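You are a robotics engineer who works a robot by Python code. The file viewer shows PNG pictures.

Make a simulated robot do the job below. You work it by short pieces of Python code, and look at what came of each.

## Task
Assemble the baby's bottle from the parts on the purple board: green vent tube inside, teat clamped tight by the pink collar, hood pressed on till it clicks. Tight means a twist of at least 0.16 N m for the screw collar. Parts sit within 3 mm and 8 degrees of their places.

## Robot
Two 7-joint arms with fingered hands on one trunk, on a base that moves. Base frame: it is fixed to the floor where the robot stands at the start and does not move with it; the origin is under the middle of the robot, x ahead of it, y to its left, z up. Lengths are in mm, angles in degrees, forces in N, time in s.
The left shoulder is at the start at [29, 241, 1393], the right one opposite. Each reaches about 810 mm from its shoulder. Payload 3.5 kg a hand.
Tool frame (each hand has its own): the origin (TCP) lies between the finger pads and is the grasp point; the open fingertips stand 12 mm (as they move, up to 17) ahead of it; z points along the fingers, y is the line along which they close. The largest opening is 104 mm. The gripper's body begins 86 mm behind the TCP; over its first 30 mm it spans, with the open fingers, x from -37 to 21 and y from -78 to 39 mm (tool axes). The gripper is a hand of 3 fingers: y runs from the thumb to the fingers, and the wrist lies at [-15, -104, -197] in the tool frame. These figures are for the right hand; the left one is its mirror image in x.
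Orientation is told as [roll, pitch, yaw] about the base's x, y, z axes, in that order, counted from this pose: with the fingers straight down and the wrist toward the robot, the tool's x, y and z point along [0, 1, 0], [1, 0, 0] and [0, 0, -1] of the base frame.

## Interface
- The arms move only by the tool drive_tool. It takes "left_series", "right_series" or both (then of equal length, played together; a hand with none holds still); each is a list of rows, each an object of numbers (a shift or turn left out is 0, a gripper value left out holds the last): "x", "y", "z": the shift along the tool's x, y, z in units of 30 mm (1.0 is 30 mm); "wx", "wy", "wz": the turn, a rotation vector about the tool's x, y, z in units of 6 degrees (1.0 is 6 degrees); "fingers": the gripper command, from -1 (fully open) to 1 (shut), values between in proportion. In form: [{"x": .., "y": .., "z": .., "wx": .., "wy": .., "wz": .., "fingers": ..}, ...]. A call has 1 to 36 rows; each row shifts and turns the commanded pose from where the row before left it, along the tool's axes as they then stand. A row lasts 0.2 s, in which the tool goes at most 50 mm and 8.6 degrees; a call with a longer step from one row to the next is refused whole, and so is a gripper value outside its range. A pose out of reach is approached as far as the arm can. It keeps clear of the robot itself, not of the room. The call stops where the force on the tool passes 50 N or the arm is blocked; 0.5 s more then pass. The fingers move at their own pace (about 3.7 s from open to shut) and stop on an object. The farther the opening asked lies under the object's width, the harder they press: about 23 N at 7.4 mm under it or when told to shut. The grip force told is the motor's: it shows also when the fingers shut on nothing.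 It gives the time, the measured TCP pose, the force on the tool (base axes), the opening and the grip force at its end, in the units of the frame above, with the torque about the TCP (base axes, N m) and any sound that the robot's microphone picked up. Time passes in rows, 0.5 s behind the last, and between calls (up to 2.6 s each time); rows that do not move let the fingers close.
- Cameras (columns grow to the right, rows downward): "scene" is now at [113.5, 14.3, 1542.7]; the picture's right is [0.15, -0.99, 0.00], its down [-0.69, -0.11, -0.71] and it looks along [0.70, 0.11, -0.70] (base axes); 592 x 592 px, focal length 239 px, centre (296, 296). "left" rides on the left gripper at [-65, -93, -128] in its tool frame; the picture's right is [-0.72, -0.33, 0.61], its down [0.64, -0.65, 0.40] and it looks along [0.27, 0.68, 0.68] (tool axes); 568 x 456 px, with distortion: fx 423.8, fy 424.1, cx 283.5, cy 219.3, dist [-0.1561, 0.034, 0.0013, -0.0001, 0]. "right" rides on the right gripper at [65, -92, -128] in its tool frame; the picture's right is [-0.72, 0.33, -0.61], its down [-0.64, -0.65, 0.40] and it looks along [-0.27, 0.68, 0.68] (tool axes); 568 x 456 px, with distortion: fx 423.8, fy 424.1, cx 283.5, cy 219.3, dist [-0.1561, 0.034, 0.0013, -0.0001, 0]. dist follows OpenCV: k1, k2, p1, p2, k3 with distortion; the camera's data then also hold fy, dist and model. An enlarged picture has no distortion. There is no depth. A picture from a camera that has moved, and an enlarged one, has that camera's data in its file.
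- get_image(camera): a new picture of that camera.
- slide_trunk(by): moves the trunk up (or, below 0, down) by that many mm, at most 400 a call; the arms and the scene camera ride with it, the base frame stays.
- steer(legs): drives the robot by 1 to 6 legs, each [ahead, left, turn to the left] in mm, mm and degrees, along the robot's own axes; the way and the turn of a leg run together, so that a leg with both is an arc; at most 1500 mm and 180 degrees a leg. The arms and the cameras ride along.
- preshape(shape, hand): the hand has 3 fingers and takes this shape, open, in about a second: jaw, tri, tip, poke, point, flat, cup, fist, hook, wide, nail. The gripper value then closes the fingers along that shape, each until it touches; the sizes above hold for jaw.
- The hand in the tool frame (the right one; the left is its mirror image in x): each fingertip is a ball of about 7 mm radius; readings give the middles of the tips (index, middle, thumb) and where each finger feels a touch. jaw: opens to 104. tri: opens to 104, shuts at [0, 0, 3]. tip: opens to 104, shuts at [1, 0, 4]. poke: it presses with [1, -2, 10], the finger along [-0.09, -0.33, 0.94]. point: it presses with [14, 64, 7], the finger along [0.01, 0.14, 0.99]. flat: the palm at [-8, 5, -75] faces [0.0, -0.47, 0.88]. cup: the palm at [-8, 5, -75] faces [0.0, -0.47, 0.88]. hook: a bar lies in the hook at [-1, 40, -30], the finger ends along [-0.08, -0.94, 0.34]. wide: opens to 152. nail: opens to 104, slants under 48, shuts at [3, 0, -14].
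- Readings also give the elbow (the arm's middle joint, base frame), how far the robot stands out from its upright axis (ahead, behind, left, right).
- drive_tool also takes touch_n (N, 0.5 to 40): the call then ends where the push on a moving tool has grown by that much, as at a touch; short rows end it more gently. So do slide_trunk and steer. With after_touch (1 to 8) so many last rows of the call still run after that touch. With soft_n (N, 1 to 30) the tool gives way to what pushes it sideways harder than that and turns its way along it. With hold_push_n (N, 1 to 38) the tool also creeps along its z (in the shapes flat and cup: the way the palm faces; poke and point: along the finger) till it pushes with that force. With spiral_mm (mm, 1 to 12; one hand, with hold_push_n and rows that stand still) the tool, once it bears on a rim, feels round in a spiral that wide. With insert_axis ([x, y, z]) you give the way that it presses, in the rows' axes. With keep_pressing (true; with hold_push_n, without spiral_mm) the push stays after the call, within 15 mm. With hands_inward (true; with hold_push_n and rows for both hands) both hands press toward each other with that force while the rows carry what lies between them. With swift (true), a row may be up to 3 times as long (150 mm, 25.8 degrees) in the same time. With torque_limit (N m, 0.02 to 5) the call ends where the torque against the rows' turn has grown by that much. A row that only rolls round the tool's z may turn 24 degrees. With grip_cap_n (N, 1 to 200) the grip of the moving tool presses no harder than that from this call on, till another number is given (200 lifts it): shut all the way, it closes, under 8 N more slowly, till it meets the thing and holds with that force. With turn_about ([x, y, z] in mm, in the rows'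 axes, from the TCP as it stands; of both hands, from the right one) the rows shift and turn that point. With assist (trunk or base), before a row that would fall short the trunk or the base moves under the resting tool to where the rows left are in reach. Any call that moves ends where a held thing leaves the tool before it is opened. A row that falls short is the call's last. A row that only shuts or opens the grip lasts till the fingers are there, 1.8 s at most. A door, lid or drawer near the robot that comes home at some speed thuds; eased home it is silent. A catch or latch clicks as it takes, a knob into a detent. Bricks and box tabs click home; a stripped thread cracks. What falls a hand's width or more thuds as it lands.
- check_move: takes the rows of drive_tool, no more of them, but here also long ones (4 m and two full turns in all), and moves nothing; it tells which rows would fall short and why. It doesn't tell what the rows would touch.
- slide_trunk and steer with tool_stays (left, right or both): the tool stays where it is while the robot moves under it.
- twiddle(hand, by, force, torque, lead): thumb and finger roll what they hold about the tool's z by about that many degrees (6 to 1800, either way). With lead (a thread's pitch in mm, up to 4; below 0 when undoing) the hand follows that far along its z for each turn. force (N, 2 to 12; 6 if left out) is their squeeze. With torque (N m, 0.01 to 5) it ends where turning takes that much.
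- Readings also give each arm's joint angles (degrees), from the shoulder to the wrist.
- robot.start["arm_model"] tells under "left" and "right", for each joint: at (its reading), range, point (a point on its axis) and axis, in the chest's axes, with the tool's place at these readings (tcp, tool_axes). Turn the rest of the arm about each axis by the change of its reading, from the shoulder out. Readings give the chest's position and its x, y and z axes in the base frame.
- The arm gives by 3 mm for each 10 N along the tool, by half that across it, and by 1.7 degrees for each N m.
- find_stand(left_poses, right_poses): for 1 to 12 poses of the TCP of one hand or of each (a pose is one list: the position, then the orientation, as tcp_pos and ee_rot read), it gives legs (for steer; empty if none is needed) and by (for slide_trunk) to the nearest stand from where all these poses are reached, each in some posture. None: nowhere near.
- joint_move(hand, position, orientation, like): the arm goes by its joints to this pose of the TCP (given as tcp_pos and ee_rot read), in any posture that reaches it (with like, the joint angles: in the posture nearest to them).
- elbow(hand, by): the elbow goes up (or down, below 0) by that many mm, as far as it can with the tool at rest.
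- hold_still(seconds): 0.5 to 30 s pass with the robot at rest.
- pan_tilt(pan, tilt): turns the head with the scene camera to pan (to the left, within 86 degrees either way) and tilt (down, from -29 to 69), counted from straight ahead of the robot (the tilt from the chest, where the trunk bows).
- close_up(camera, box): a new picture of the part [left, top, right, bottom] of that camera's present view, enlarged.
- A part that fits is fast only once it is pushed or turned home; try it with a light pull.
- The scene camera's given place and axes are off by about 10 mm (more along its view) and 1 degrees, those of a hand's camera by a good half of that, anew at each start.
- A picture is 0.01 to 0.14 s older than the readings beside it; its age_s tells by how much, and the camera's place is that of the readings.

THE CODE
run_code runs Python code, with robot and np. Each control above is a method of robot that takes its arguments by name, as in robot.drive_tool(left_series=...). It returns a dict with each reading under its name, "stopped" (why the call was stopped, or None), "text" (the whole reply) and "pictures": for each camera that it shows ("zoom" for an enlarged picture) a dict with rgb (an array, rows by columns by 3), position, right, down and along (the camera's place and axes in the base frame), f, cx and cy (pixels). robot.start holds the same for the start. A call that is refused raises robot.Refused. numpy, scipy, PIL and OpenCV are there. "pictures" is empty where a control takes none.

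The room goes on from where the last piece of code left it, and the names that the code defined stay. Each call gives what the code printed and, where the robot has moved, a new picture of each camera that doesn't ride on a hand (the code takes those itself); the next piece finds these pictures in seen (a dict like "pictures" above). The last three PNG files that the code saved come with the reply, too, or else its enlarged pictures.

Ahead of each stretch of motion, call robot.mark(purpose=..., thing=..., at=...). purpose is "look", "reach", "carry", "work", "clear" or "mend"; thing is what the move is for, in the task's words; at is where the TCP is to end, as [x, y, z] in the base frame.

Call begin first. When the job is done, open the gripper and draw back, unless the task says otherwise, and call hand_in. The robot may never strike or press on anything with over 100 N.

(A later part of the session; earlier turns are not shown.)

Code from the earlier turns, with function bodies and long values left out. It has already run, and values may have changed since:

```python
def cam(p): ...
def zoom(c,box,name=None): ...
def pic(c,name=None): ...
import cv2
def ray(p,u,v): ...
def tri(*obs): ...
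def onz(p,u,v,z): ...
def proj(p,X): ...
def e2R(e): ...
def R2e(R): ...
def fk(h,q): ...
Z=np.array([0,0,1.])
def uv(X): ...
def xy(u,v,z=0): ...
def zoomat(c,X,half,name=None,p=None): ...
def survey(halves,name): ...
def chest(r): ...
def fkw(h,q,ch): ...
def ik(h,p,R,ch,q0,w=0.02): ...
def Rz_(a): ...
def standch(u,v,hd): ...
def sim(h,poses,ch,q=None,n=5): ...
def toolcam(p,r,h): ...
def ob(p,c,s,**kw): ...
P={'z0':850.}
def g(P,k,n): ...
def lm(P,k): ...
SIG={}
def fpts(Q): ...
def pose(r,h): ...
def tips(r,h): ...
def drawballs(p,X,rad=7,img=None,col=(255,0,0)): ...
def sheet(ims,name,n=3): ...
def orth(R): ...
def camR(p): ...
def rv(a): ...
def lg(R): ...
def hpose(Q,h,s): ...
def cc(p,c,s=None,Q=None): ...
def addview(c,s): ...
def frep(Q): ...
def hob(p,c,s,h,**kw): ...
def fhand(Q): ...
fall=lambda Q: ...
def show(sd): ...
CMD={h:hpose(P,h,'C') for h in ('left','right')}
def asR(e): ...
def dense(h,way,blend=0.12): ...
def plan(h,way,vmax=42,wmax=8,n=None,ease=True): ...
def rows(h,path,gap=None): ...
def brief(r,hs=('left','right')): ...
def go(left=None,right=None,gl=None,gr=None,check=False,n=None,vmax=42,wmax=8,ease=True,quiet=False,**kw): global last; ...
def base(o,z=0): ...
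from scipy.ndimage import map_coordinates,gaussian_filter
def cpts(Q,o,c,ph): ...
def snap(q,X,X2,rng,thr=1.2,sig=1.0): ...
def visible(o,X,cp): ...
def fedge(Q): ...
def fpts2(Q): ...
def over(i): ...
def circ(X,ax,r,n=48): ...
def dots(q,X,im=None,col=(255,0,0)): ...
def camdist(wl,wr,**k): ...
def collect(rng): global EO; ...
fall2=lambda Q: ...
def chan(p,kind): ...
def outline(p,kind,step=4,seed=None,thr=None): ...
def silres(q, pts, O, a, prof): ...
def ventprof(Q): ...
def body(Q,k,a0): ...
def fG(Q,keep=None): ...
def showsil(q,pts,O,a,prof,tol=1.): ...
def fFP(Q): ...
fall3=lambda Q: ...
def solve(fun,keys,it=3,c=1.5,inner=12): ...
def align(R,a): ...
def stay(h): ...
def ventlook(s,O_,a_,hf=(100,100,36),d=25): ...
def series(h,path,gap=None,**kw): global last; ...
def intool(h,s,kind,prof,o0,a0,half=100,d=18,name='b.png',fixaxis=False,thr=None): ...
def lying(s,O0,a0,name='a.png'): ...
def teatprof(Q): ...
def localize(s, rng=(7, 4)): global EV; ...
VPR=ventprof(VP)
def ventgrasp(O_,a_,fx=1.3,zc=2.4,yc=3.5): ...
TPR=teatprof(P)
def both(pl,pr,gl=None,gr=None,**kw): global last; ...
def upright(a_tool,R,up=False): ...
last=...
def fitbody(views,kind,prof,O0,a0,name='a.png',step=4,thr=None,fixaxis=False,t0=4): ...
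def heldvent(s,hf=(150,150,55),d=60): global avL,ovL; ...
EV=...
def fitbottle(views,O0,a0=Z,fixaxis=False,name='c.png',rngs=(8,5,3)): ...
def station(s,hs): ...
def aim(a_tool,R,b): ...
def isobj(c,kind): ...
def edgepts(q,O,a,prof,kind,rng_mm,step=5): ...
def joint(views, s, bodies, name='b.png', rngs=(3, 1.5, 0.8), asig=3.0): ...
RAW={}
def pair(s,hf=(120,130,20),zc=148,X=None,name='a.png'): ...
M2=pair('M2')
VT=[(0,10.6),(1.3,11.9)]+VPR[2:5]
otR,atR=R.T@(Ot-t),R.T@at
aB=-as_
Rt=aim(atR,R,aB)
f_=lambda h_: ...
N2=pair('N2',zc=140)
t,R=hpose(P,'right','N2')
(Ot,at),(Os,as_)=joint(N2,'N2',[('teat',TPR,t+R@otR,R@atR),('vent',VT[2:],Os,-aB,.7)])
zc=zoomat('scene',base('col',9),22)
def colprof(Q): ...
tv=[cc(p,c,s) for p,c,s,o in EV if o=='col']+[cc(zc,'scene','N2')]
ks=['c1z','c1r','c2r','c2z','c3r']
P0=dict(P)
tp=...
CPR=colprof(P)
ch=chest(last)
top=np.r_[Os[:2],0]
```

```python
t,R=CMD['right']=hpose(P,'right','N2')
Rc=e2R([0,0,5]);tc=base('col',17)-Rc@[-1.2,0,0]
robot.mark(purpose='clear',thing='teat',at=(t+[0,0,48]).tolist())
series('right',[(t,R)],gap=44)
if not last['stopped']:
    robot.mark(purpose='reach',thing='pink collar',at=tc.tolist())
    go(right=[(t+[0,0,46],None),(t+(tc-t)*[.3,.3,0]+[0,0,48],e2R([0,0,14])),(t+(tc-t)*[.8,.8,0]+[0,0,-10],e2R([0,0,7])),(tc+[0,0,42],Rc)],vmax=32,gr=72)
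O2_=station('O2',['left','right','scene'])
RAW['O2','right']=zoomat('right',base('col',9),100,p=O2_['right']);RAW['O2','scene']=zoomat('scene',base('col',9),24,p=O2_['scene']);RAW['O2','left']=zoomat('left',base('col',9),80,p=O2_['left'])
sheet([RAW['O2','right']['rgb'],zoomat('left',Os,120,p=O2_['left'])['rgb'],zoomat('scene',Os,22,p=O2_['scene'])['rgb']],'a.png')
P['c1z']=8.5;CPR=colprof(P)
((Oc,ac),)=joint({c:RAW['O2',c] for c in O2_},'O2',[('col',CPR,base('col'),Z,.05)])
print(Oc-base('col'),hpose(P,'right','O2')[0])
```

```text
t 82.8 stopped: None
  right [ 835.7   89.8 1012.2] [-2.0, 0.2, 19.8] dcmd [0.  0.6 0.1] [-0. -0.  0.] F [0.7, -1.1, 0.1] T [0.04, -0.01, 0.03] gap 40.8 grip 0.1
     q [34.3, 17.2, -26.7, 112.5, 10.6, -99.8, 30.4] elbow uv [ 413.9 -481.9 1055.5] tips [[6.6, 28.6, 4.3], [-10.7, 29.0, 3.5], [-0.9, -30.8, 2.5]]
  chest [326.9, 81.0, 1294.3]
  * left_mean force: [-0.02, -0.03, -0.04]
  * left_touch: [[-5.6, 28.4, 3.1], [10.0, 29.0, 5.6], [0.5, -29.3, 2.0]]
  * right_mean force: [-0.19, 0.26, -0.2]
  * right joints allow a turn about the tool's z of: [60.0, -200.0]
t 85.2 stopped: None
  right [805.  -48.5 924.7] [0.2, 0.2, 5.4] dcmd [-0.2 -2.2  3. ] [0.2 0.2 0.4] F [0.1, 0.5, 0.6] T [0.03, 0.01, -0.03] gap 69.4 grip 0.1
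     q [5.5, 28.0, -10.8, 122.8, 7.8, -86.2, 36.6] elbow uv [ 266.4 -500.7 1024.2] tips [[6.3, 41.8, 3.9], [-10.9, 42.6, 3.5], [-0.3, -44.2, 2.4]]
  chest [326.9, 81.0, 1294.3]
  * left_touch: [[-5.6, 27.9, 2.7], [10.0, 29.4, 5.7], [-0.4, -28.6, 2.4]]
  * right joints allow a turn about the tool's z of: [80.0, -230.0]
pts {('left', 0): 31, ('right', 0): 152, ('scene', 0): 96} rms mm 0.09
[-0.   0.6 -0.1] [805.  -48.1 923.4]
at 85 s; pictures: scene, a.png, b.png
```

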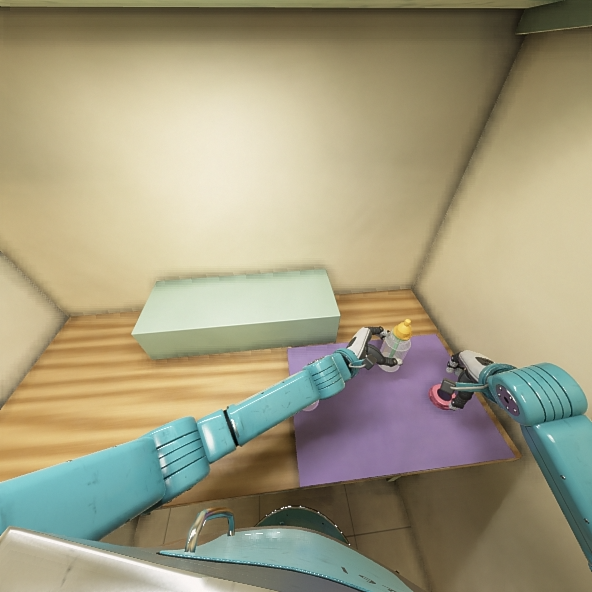

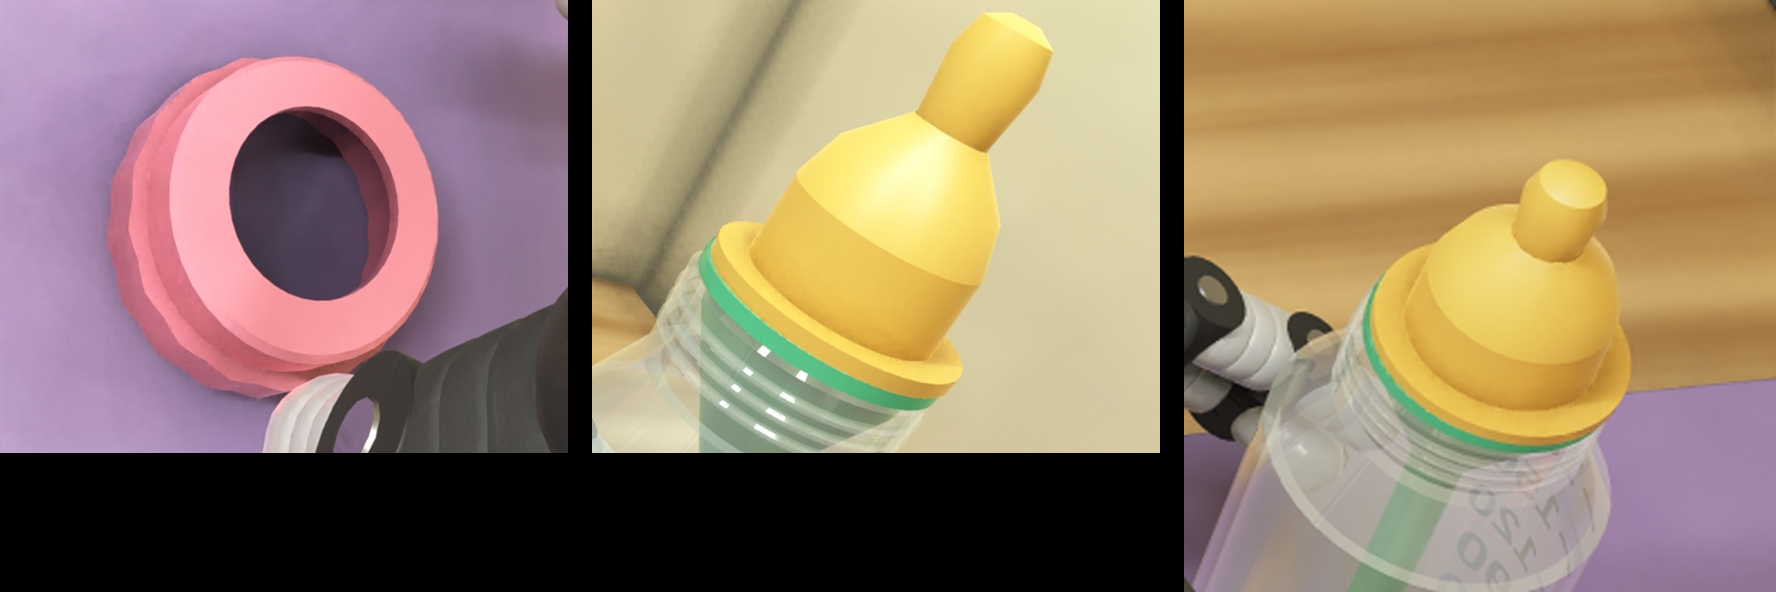

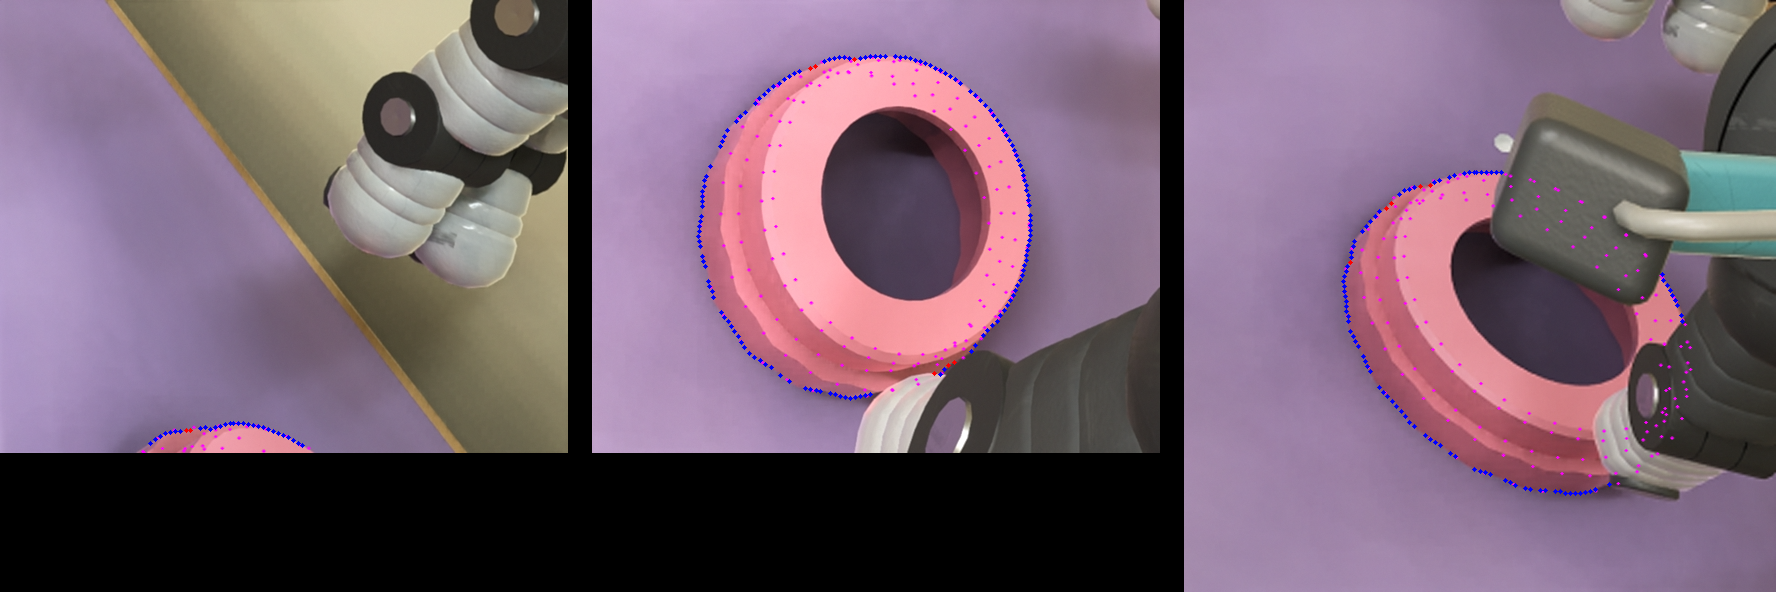

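```python
CMD['right']=hpose(P,'right','O2');tc=Oc+[0,0,17.3]-Rc@[-1.2,-.5,0]
go(right=[(tc,Rc)],n=5,gr=66,quiet=True)
def heldcol(s,o,a,name='b.png',asig=3):
    S_=station(s,['right','scene']);t,R=hpose(P,'right',s);X=t+R@(np.array(o)+9*np.array(a))
    RAW[s,'right']=zoomat('right',X,130,p=S_['right']);RAW[s,'scene']=zoomat('scene',X,26,p=S_['scene'])
    ((O_,a_),)=joint({c:RAW[s,c] for c in S_},s,[('col',CPR,t+R@o,R@a,asig)],name=name)
    t,R=hpose(P,'right',s);o,a=R.T@(O_-t),R.T@a_;print('collar in tool',o,a.round(3).tolist(),'world',O_);return o,a
ocR,acR=heldcol('P2',[-1.2,-.5,17.3],[0,0,-1],name='a.png',asig=.2)
d=ocR-[-1.2,-.5,17.3]
if np.abs(d).max()<3 and not last['stopped']:
    t,R=CMD['right'];series('right',[(t+R@d,R)]*6,gap=0,grip_cap_n=12)
    ocR,acR=heldcol('Q2',[-1.2,-.5,17.3],[0,0,-1])
```

```text
pts {('right', 0): 92, ('scene', 0): 47} rms mm 0.09
collar in tool [-0.5 -0.9 16.4] [0.0, -0.001, -1.0] world [805.1 -47.3 862.6]
t 88.4 stopped: None
  right [805.2 -45.5 881.8] [-0.4, 0.0, 4.9] dcmd [-0.1 -0.5  1.1] [-0.4 -0.  -0.1] F [0.4, -0.7, 0.6] T [-0.02, 0.02, -0.02] gap 43.4 grip 11.6
     q [3.0, 26.0, -13.0, 116.7, 3.4, -78.6, 37.7] elbow uv [ 259.4 -492.9 1018.3] tips [[5.7, 27.8, 3.9], [-12.1, 28.7, 4.2], [1.1, -31.2, 3.2]]
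  chest [326.9, 81.0, 1294.3]
  * left_mean force: [0.52, 0.06, 0.23]
  * left_touch: [[-6.5, 28.0, 2.8], [12.4, 28.0, 4.6], [-0.3, -29.0, 1.5]]
  * right_mean force: [0.15, 0.23, 0.06]
  * right_touch: [[4.1, 23.7, 3.9], [-8.6, 24.6, 4.4], [-0.4, -25.3, 3.2]]
  * right joints allow a turn about the tool's z of: [90.0, -230.0]
pts {('right', 0): 92, ('scene', 0): 32} rms mm 0.09
collar in tool [-2.5 -2.3 17.7] [0.005, 0.011, -1.0] world [803.1 -47.9 863.6]
at 88 s; pictures: scene, a.png, b.png
```

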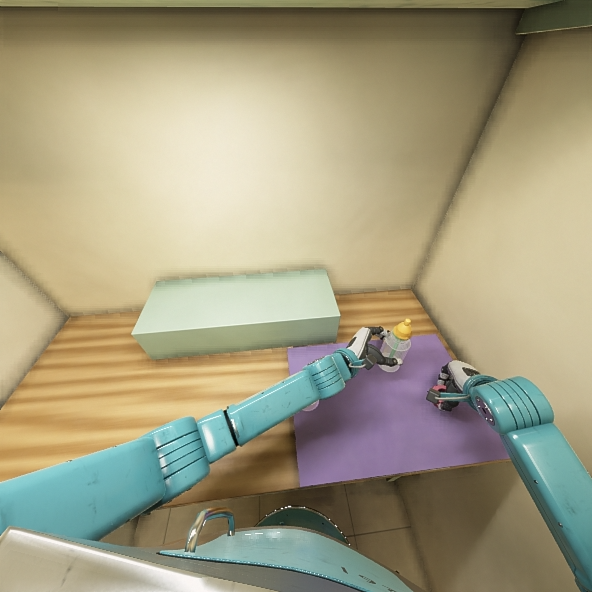

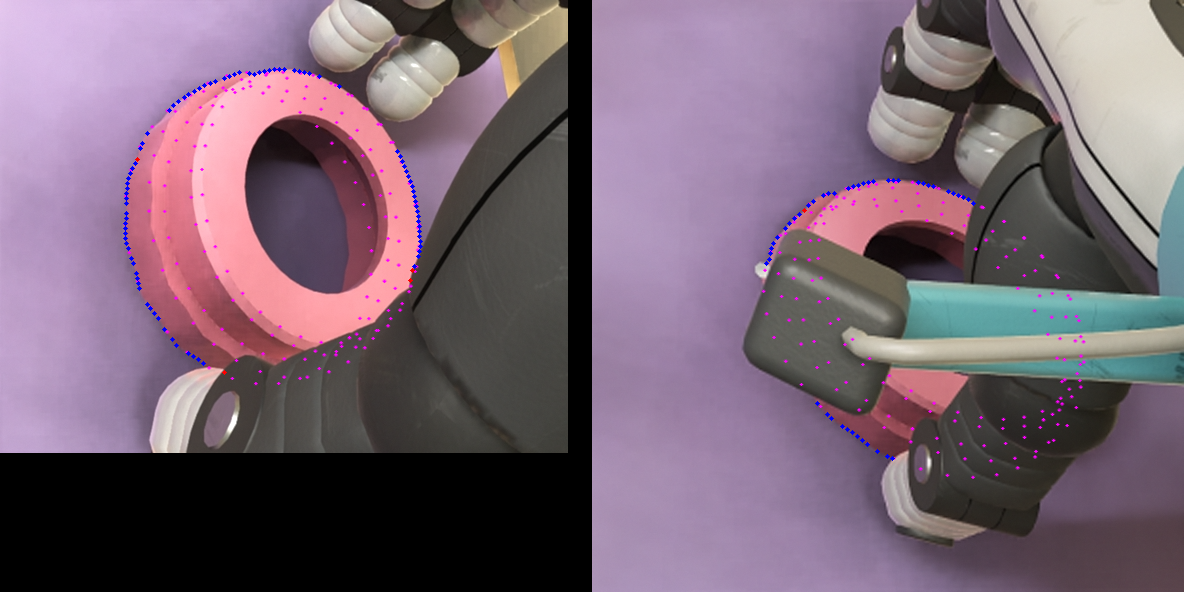

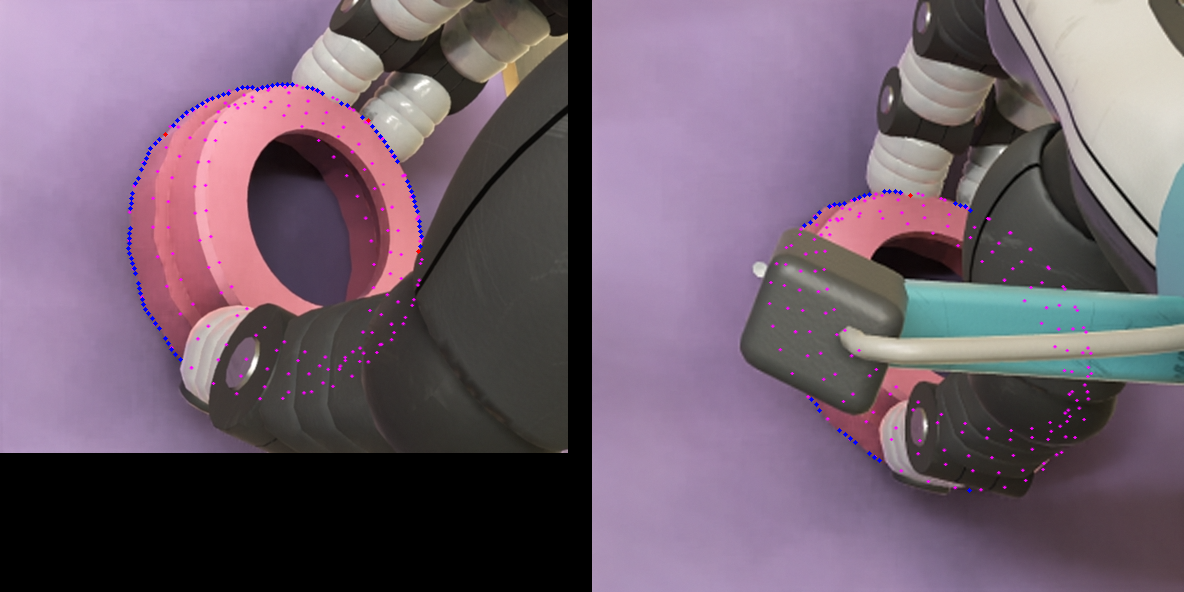

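```python
t,R=CMD['right']=hpose(P,'right','Q2')
Rk=aim(acR,e2R([0,0,40]),aB);T0=Os-11.1*aB
fc=lambda h_,R_=Rk:T0+h_*aB-R_@ocR
hi=fc(54);dxy=(hi-t)*[1,1,0]
wr=[(t+[0,0,30],None),(t+.25*dxy+[0,0,135],e2R([0,0,10])),(hi-.35*dxy,e2R([0,0,25])),(hi,Rk),(fc(14),Rk)]
sim('right',[(str(i),w[0],R if w[1] is None else w[1]) for i,w in enumerate(wr)],chest(last))
go(right=wr,vmax=28,check=True)
for p,S in plan('right',wr,vmax=28): c=p+S@ocR-T0;print(round(np.hypot(*c[:2])),round(c[2]),end=' | ')
```

```text
right 0 err 0.0 [  5.  27. -12. 121.   5. -84.  37.] elb [ 267. -498. 1022.] wr [ 531. -465. 1109.]
right 1 err 0.0 [  21.   26.  -13.  128.   13. -104.   33.] elb [ 342. -511. 1039.] wr [ 553. -451. 1214.]
right 2 err 0.0 [  35.   22.  -17.  122.   23. -107.   24.] elb [ 405. -509. 1065.] wr [ 589. -440. 1264.]
right 3 err 0.0 [  39.   20.  -20.  114.   29. -100.   13.] elb [ 428. -500. 1075.] wr [ 624. -432. 1262.]
right 4 err 0.0 [ 34.  20. -21. 113.  27. -94.  12.] elb [ 407. -498. 1059.] wr [ 625. -433. 1222.]
13 rows: every row is in reach
right fingertips at the last pose, as now bent (base frame): [[853.0, 114.0, 1023.0], [865.0, 101.0, 1023.0], [811.0, 73.0, 1023.0]]
140 -118 | 138 -96 | 130 -71 | 121 -46 | 113 -21 | 104 4 | 85 22 | 65 39 | 45 54 | 20 54 | 1 50 | 1 27 | 0 14 |
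at 88 s; pictures: scene
```

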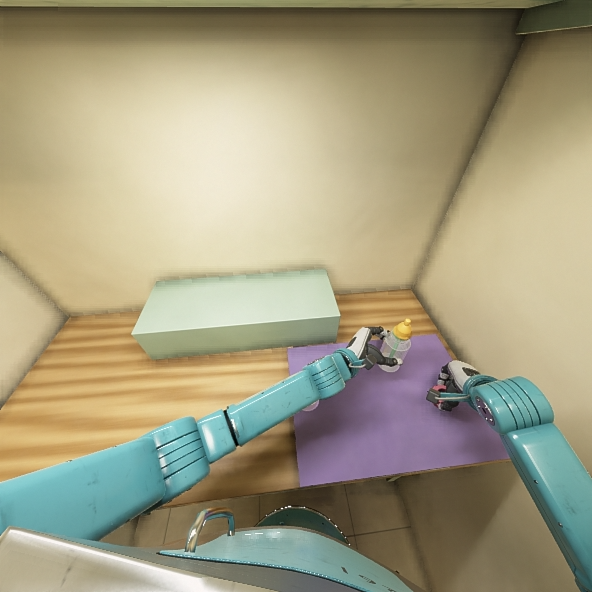

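```python
Rk=aim(acR,e2R([0,0,60]),aB);fc=lambda h_,R_=Rk:T0+h_*aB-R_@ocR;hi=fc(55)
wr=[(t+[0,0,30],None),(t+.25*dxy+[0,0,135],e2R([0,0,12])),(hi-.35*dxy,e2R([0,0,32])),(hi,aim(acR,e2R([0,0,48]),aB)),(fc(20),Rk)]
sim('right',[(str(i),w[0],R if w[1] is None else w[1]) for i,w in enumerate(wr)],chest(last))
robot.mark(purpose='carry',thing='pink collar',at=fc(-6).tolist())
go(right=wr,vmax=28)
R2_=pair('R2',hf=(150,140,24),X=T0+18*aB);t,R=hpose(P,'right','R2')
(Oc,ac),(Ot,at),(Os,as_)=joint(R2_,'R2',[('col',CPR,t+R@ocR,R@acR),('teat',TPR,T0,aB,.7),('vent',VT[2:],Os,-aB,.7)])
t,R=hpose(P,'right','R2');ocR,acR=R.T@(Oc-t),R.T@ac
print('col-teat',Oc-Ot,ac.round(3).tolist(),at.round(3).tolist(),(-as_).round(3).tolist(),'teat',Ot,'stub',Os,'col in tool',ocR,acR.round(3).tolist())
```

```text
right 0 err 0.0 [  5.  27. -12. 121.   5. -84.  37.] elb [ 267. -498. 1022.] wr [ 531. -465. 1109.]
right 1 err 0.0 [  21.   26.  -13.  128.   15. -103.   32.] elb [ 340. -514. 1040.] wr [ 552. -455. 1214.]
right 2 err 0.0 [  35.   24.  -16.  122.   29. -105.   19.] elb [ 400. -518. 1068.] wr [ 588. -452. 1265.]
right 3 err 0.0 [ 40.  21. -20. 113.  36. -98.   7.] elb [ 427. -509. 1079.] wr [ 628. -446. 1264.]
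right 4 err 0.0 [ 37.  23. -19. 108.  43. -91.  -7.] elb [ 411. -515. 1073.] wr [ 638. -467. 1229.]
t 91.4 stopped: None
  right [ 832.9   91.7 1029.8] [-0.3, -0.6, 59.5] dcmd [ 0.  -0.  -2.9] [ 0.3  0.4 -0.5] F [-0.2, 0.5, -0.3] T [-0.01, 0.01, -0.02] gap 43.1 grip 11.6
     q [37.2, 23.9, -19.9, 107.5, 43.8, -90.2, -5.7] elbow uv [ 408.2 -519.5 1074.9] tips [[7.5, 27.1, 4.5], [-12.1, 28.7, 4.2], [0.4, -31.3, 3.4]]
  chest [325.9, 80.3, 1295.1]
  * left_touch: [[-6.6, 28.0, 2.7], [12.0, 29.7, 5.5], [-0.5, -29.6, 2.3]]
  * right_touch: [[5.0, 23.3, 3.9], [-7.9, 25.5, 6.2], [-0.8, -25.6, 3.1]]
  * right joints allow a turn about the tool's z of: [90.0, -170.0]
pts {('left', 0): 95, ('left', 1): 72, ('left', 2): 38, ('right', 0): 82, ('right', 1): 42, ('right', 2): 17, ('scene', 0): 119, ('scene', 1): 63, ('scene', 2): 42} rms mm 0.07
col-teat [ 0.1  2.7 17.3] [-0.03, 0.007, 1.0] [-0.006, 0.012, 1.0] [-0.007, 0.005, 1.0] teat [835.5  86.4 994.7] stub [ 835.2   87.4 1005.8] col in tool [-3.1 -2.1 18. ] [0.024, 0.004, -1.0]
at 91 s; pictures: scene, a.png, b.png
```

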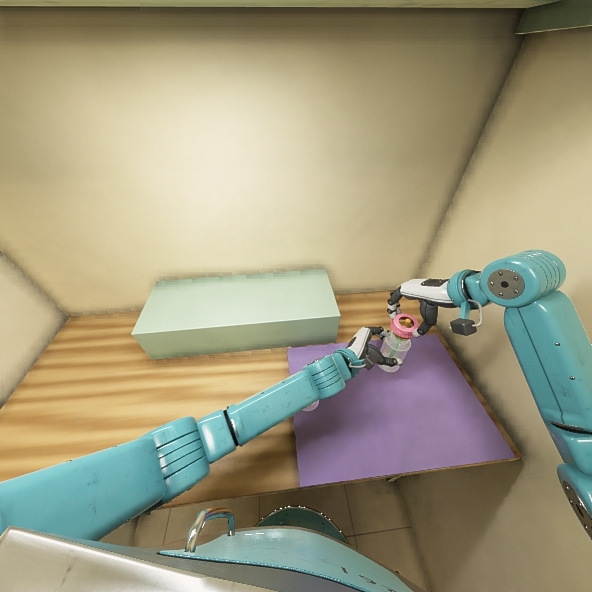

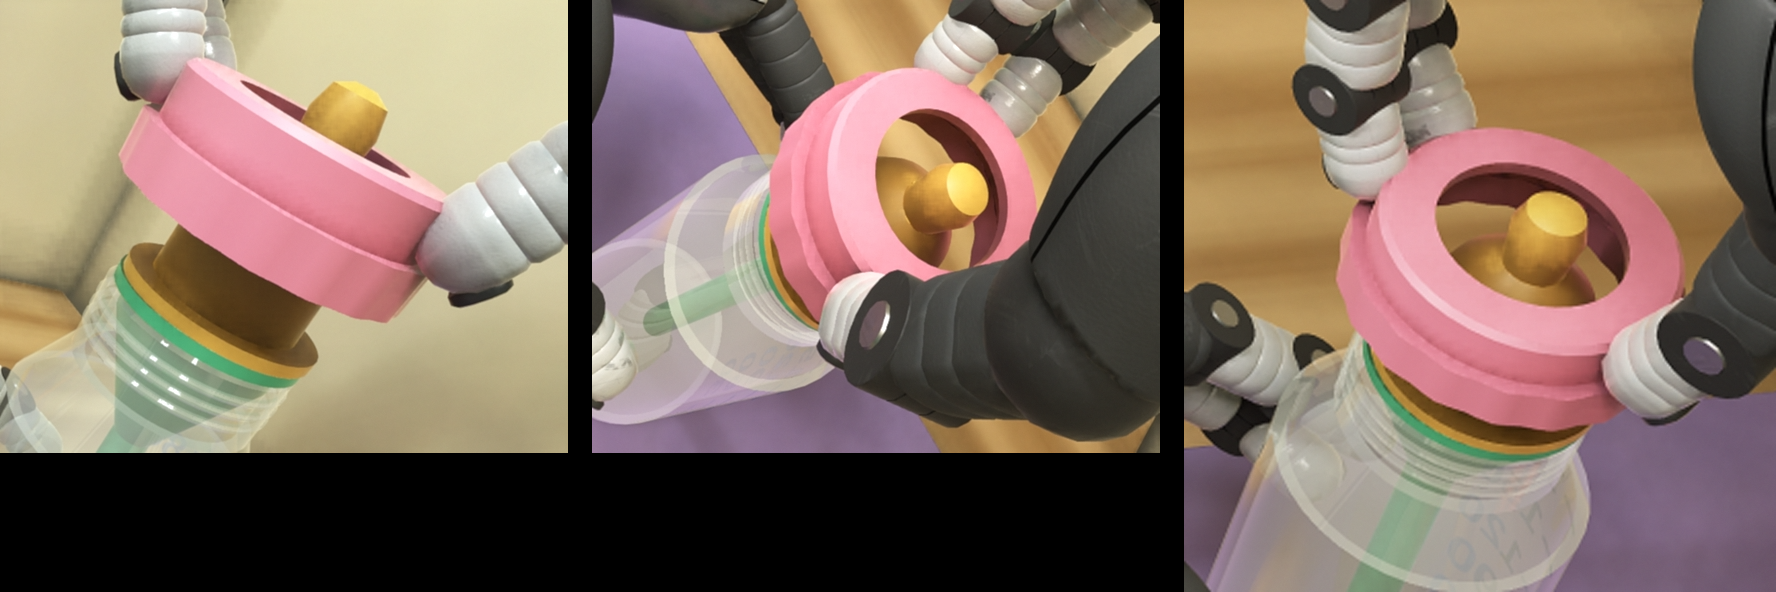

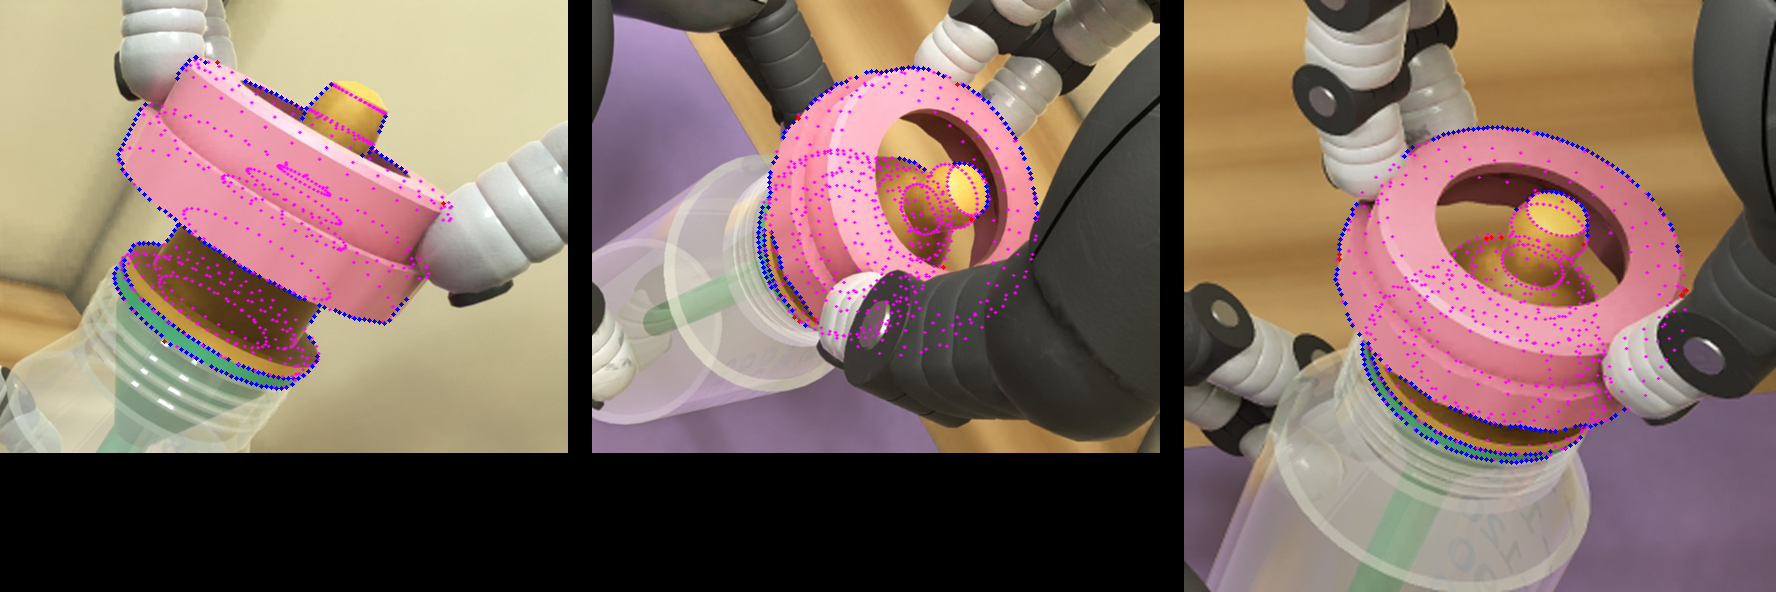

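```python
aB=(at-as_)/np.linalg.norm(at-as_)
zz={c:zoomat(c,np.r_[Os[:2],P['z0']+70],h_) for c,h_ in zip(('left','right','scene'),(200,150,32))}
B3,a3=fitbottle([cc(zz[c],c,'R2') for c in zz],Os-143*aB,aB)
print('neck',B3+129.4*a3,'vent',Os-13.6*aB,'teat',Ot)
B3,_=fitbottle([cc(R2_[c],c,'R2') for c in zz],B3,aB,fixaxis=True,name='a.png');print('neck',B3+129.4*aB)
```

```text
bottle [836.7  86.2 864.2] [-0.017, 0.014, 1.0] rms px 0.72
neck [834.5  88.  993.6] vent [835.2  87.3 992.2] teat [835.5  86.4 994.7]
bottle [835.2  86.6 865.4] [-0.006, 0.008, 1.0] rms px 0.94
neck [834.3  87.7 994.8]
at 91 s; pictures: c.png, a.png
```

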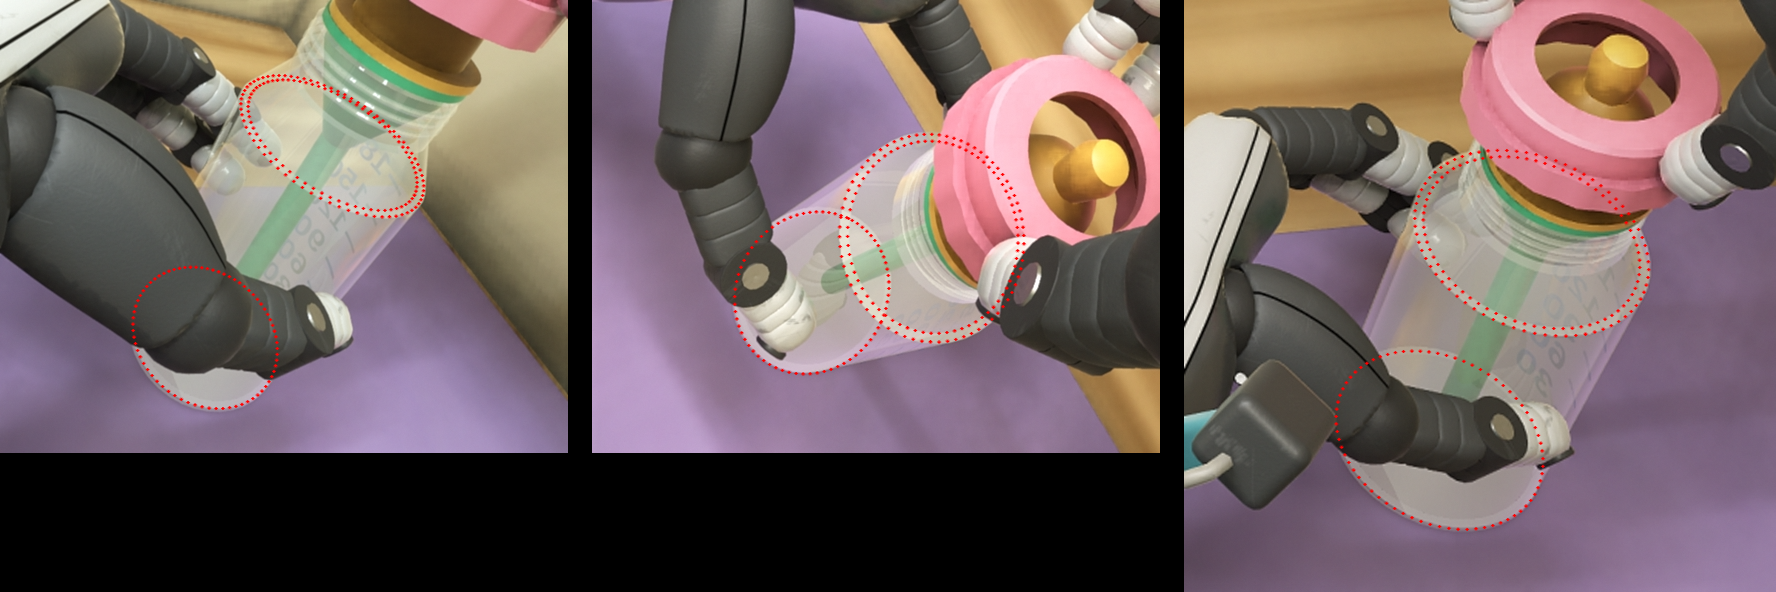

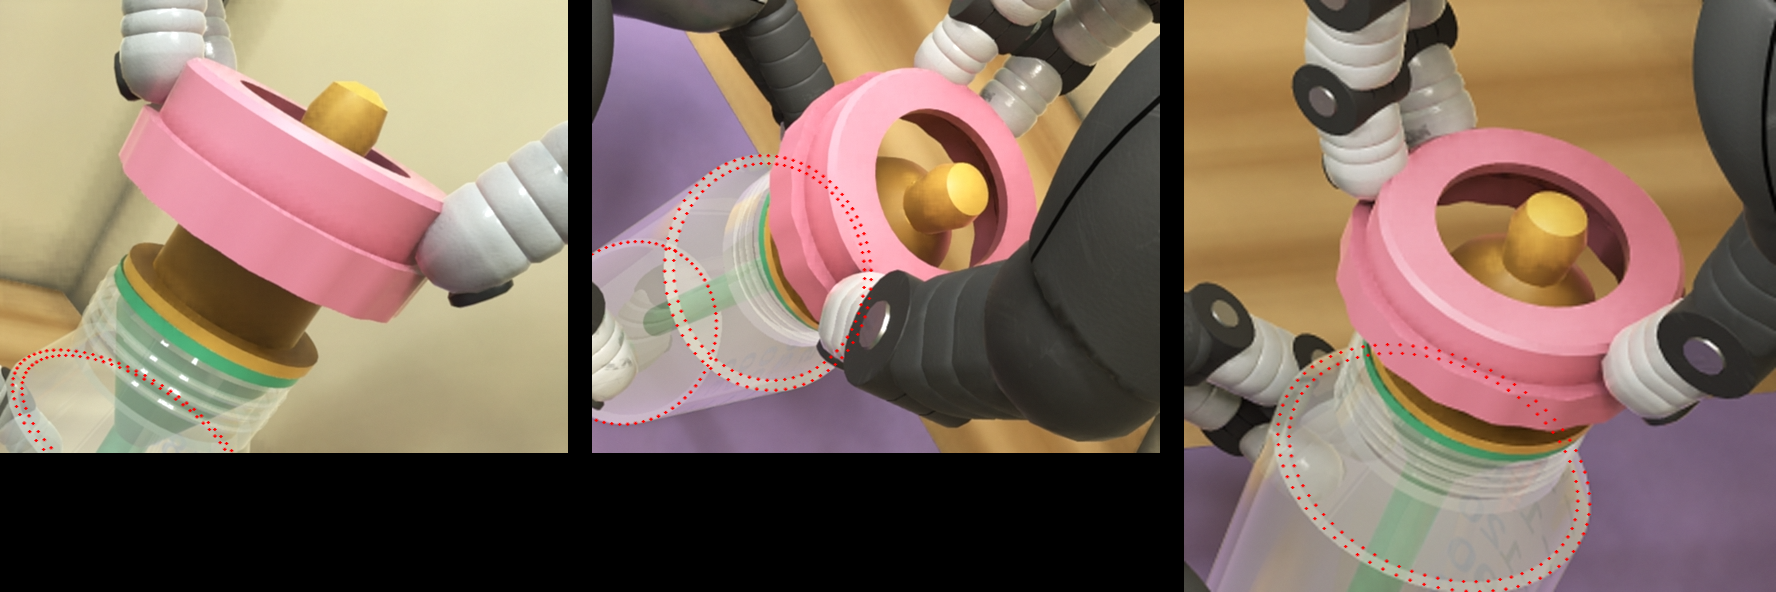

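```python
t,R=CMD['right']=hpose(P,'right','R2');T0=np.array([835.2,87.0,994.7])
Rk=aim(acR,R,aB);fc=lambda h_,R_=Rk:T0+h_*aB-R_@ocR
series('right',[(fc(h_),Rk) for h_ in (13,8,5,3,1,-1,-3,-5,-7,-9,-11,-13)],touch_n=3)
def seat(s,name='a.png',vent=False):
    global ocR,acR,Oc,ac,Ot,at
    v=pair(s,hf=(150,140,24),X=T0+8*aB,name=name)
    (Oc,ac),(Ot,at)=joint(v,s,[('col',CPR,Oc,ac),('teat',TPR[2:],Ot,at,1.5)],rngs=(4,2,1,.8))
    t,R=hpose(P,'right',s);ocR,acR=R.T@(Oc-t),R.T@ac
    print('col-teat',Oc-Ot,'col axis',ac.round(3).tolist(),'teat axis',at.round(3).tolist(),'teat',Ot,'col',Oc,'col in tool',ocR,acR.round(3).tolist())
t,R=pose(last,'right');Oc,ac=t+R@ocR,R@acR
seat('S2')
```

```text
t 94.4 stopped: stopped in row 12 (right hand): the force on the tool changed by as much as was asked; the commanded pose now lies on the row's line, as far along as the tool got
  right [ 833.7   89.4 1005.6] [0.2, 0.0, 59.5] dcmd [-0.2 -0.7  5.8] [-0.3 -0.5 -0.1] F [-0.1, 0.7, 1.6] T [0.07, -0.06, 0.04] gap 43.2 grip 11.7
     q [34.9, 24.1, -20.5, 105.5, 43.0, -87.2, -7.2] elbow uv [ 399.8 -516.3 1070.1] tips [[5.1, 27.5, 3.7], [-11.1, 28.1, 4.3], [0.4, -31.3, 3.4]]
  chest [325.8, 80.3, 1295.1]
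  * left_touch: [[-5.7, 28.2, 3.0], [11.2, 29.1, 4.8], [0.9, -29.3, 2.7]]
  * right_touch: [[4.2, 22.7, 4.8], [-10.2, 23.9, 4.5], [0.1, -25.8, 2.9]]
  * right joints allow a turn about the tool's z of: [100.0, -160.0]
  * stopped in row 12 (right hand): the force on the tool changed by as much as was asked; the commanded pose now lies on the row's line, as far along as the tool got
pts {('left', 0): 72, ('left', 1): 67, ('right', 0): 69, ('right', 1): 47, ('scene', 0): 101, ('scene', 1): 39} rms mm 0.09
col-teat [-0.2  0.8 -8. ] col axis [-0.013, 0.001, 1.0] teat axis [-0.016, 0.001, 1.0] teat [835.8  86.5 994.9] col [835.6  87.3 986.9] col in tool [-2.9 -2.2 18.2] [0.014, -0.005, -1.0]
at 94 s; pictures: scene, a.png, b.png
```

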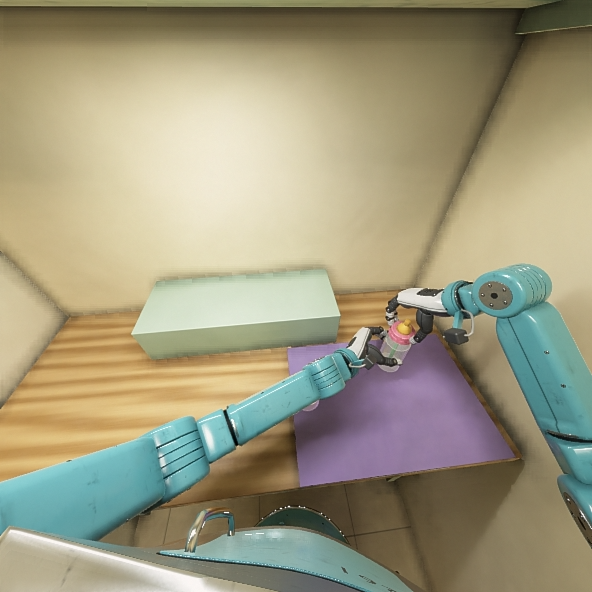

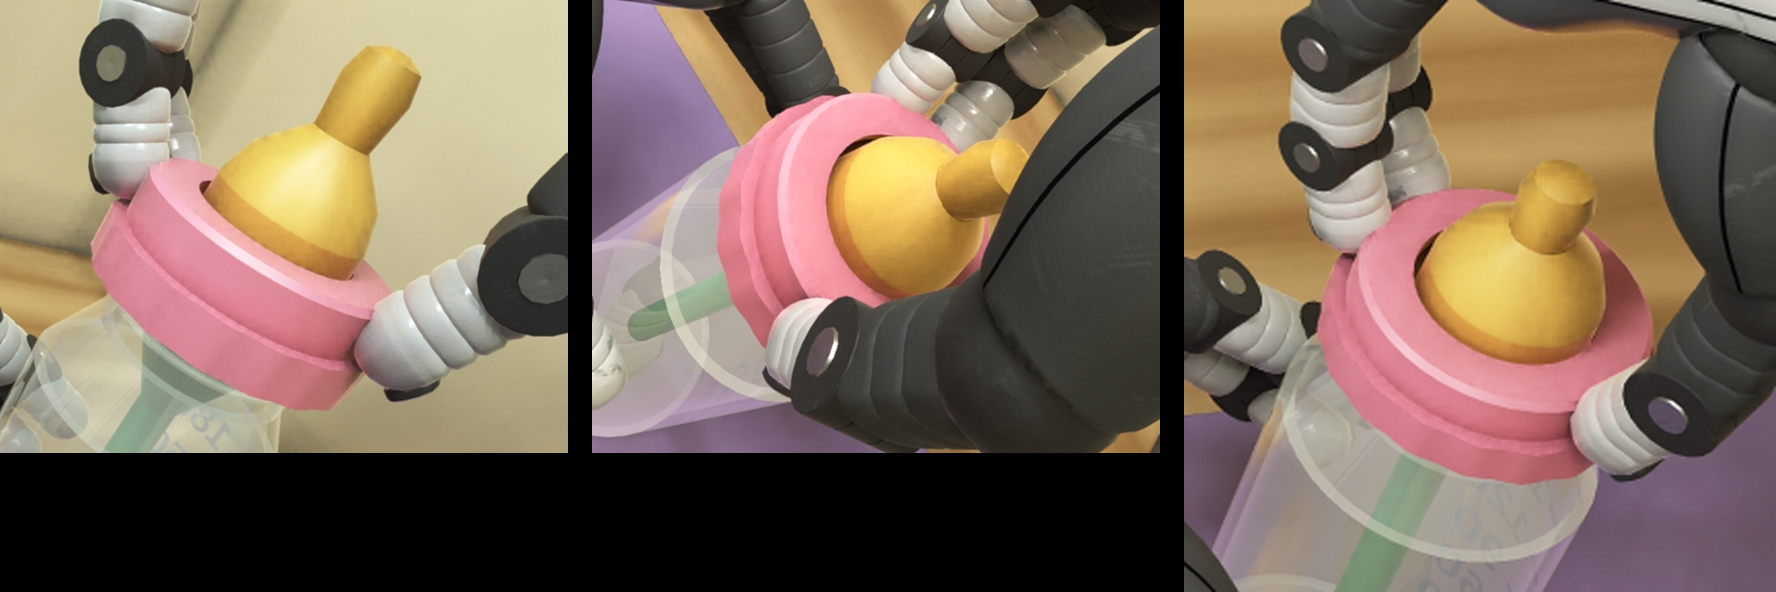

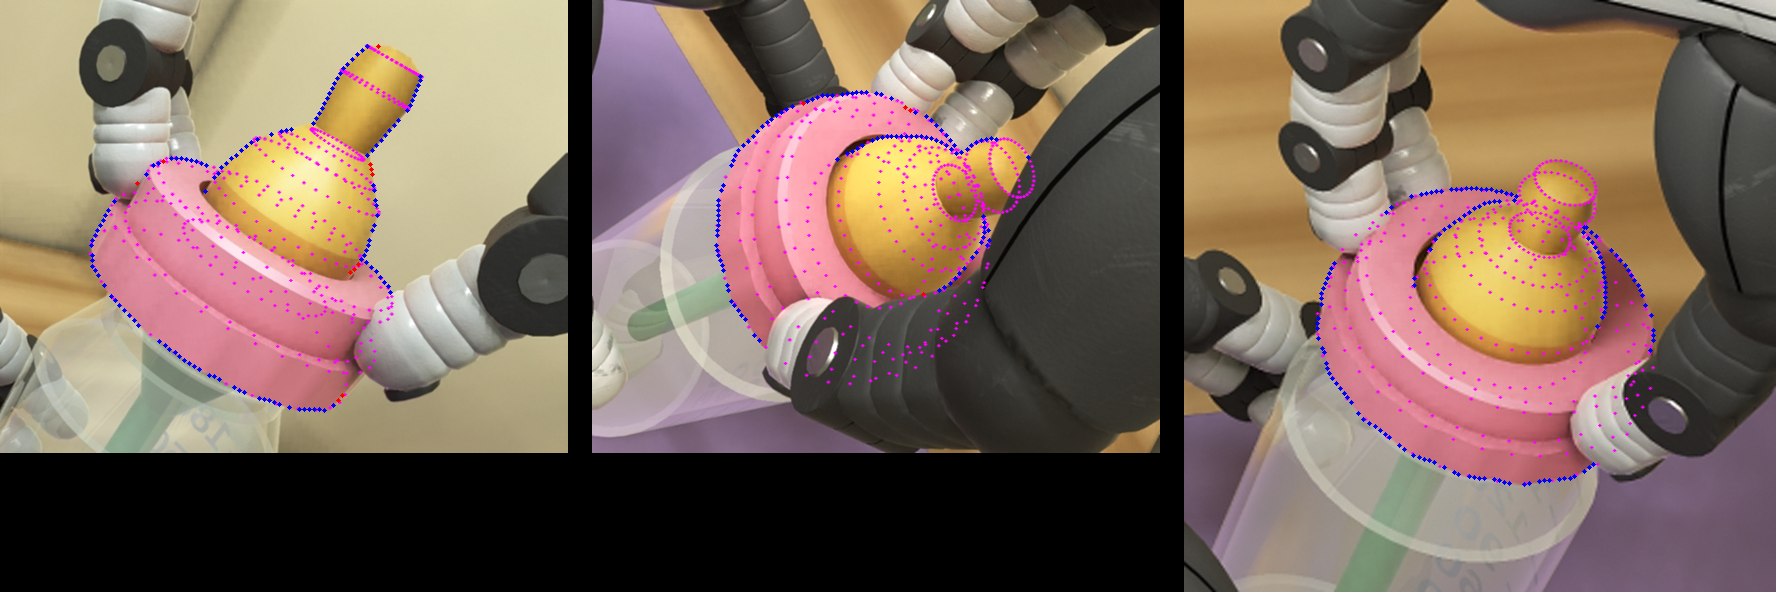

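```python
print(robot.check_move(right_series=[{'wz':15/6}]*7)['text'])
def turn(degs,about,**kw):
    global last
    y0=last['right_ee_rot'][2]
    last=r=robot.drive_tool(right_series=[{'wz':d/6} for d in degs],turn_about=[float(x) for x in about],**kw);CMD['right']=pose(r,'right');brief(r)
    print('turned',y0-r['right_ee_rot'][2]);return r
robot.mark(purpose='work',thing='pink collar (screw it on)',at=last['right_tcp_pos'])
turn([8,12,16,16,16,16,12,6],[ocR[0],ocR[1],10],hold_push_n=4,torque_limit=0.15)
seat('T2')
```

```text
every row is in reach
right fingertips at the last pose, as now bent (base frame): [[856.0, 74.0, 1002.0], [846.0, 62.0, 1002.0], [812.0, 112.0, 1003.0]]
t 96.5 stopped: None
  left [836.1  88.  924.8] [-66.7, 0.1, 29.9] dcmd [-2.4 -1.8  0.1] [ 0.2  0.2 -0.1] F [-0.1, -1.9, 0.4] T [0.04, 0.05, -0.01] gap 47.4 grip 23.4
     q [29.4, -2.5, -54.1, 69.7, -10.4, -18.3, 106.8] elbow uv [ 525.3   30.6 1028.4] tips [[-7.4, 30.9, 4.4], [10.4, 33.4, 3.9], [0.7, -33.8, 3.2]]
  right [ 838.1   88.9 1005.1] [-0.3, 0.5, -42.2] dcmd [0. 0. 0.] [0. 0. 0.] F [1.2, 2.5, 3.7] T [-0.04, -0.03, 0.03] gap 43.1 grip 11.6
     q [36.0, -10.4, -18.3, 93.6, -39.8, -116.4, 62.0] elbow uv [ 457.6 -347.9 1056.7] tips [[6.5, 26.6, 4.7], [-10.9, 28.5, 3.9], [-1.4, -31.2, 3.1]]
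  chest [325.6, 80.2, 1295.2]
  * left_touch: [[-6.0, 27.3, 2.4], [11.3, 27.5, 5.0], [-0.2, -29.6, 2.3]]
  * right_touch: [[4.4, 22.4, 3.8], [-8.9, 25.6, 6.5], [-0.9, -26.2, 2.5]]
  * right joints allow a turn about the tool's z of: [0.0, -260.0]
turned 101.7
pts {('left', 0): 78, ('left', 1): 55, ('right', 0): 66, ('right', 1): 51, ('scene', 0): 0, ('scene', 1): 0} rms mm 0.11
col-teat [ 0.4  0.2 -8.7] col axis [-0.024, -0.018, 1.0] teat axis [-0.001, -0.018, 1.0] teat [834.8  87.  995.1] col [835.1  87.2 986.4] col in tool [-2.6 -1.8 18.5] [-0.034, -0.013, -0.999]
at 96 s; pictures: scene, a.png, b.png
```

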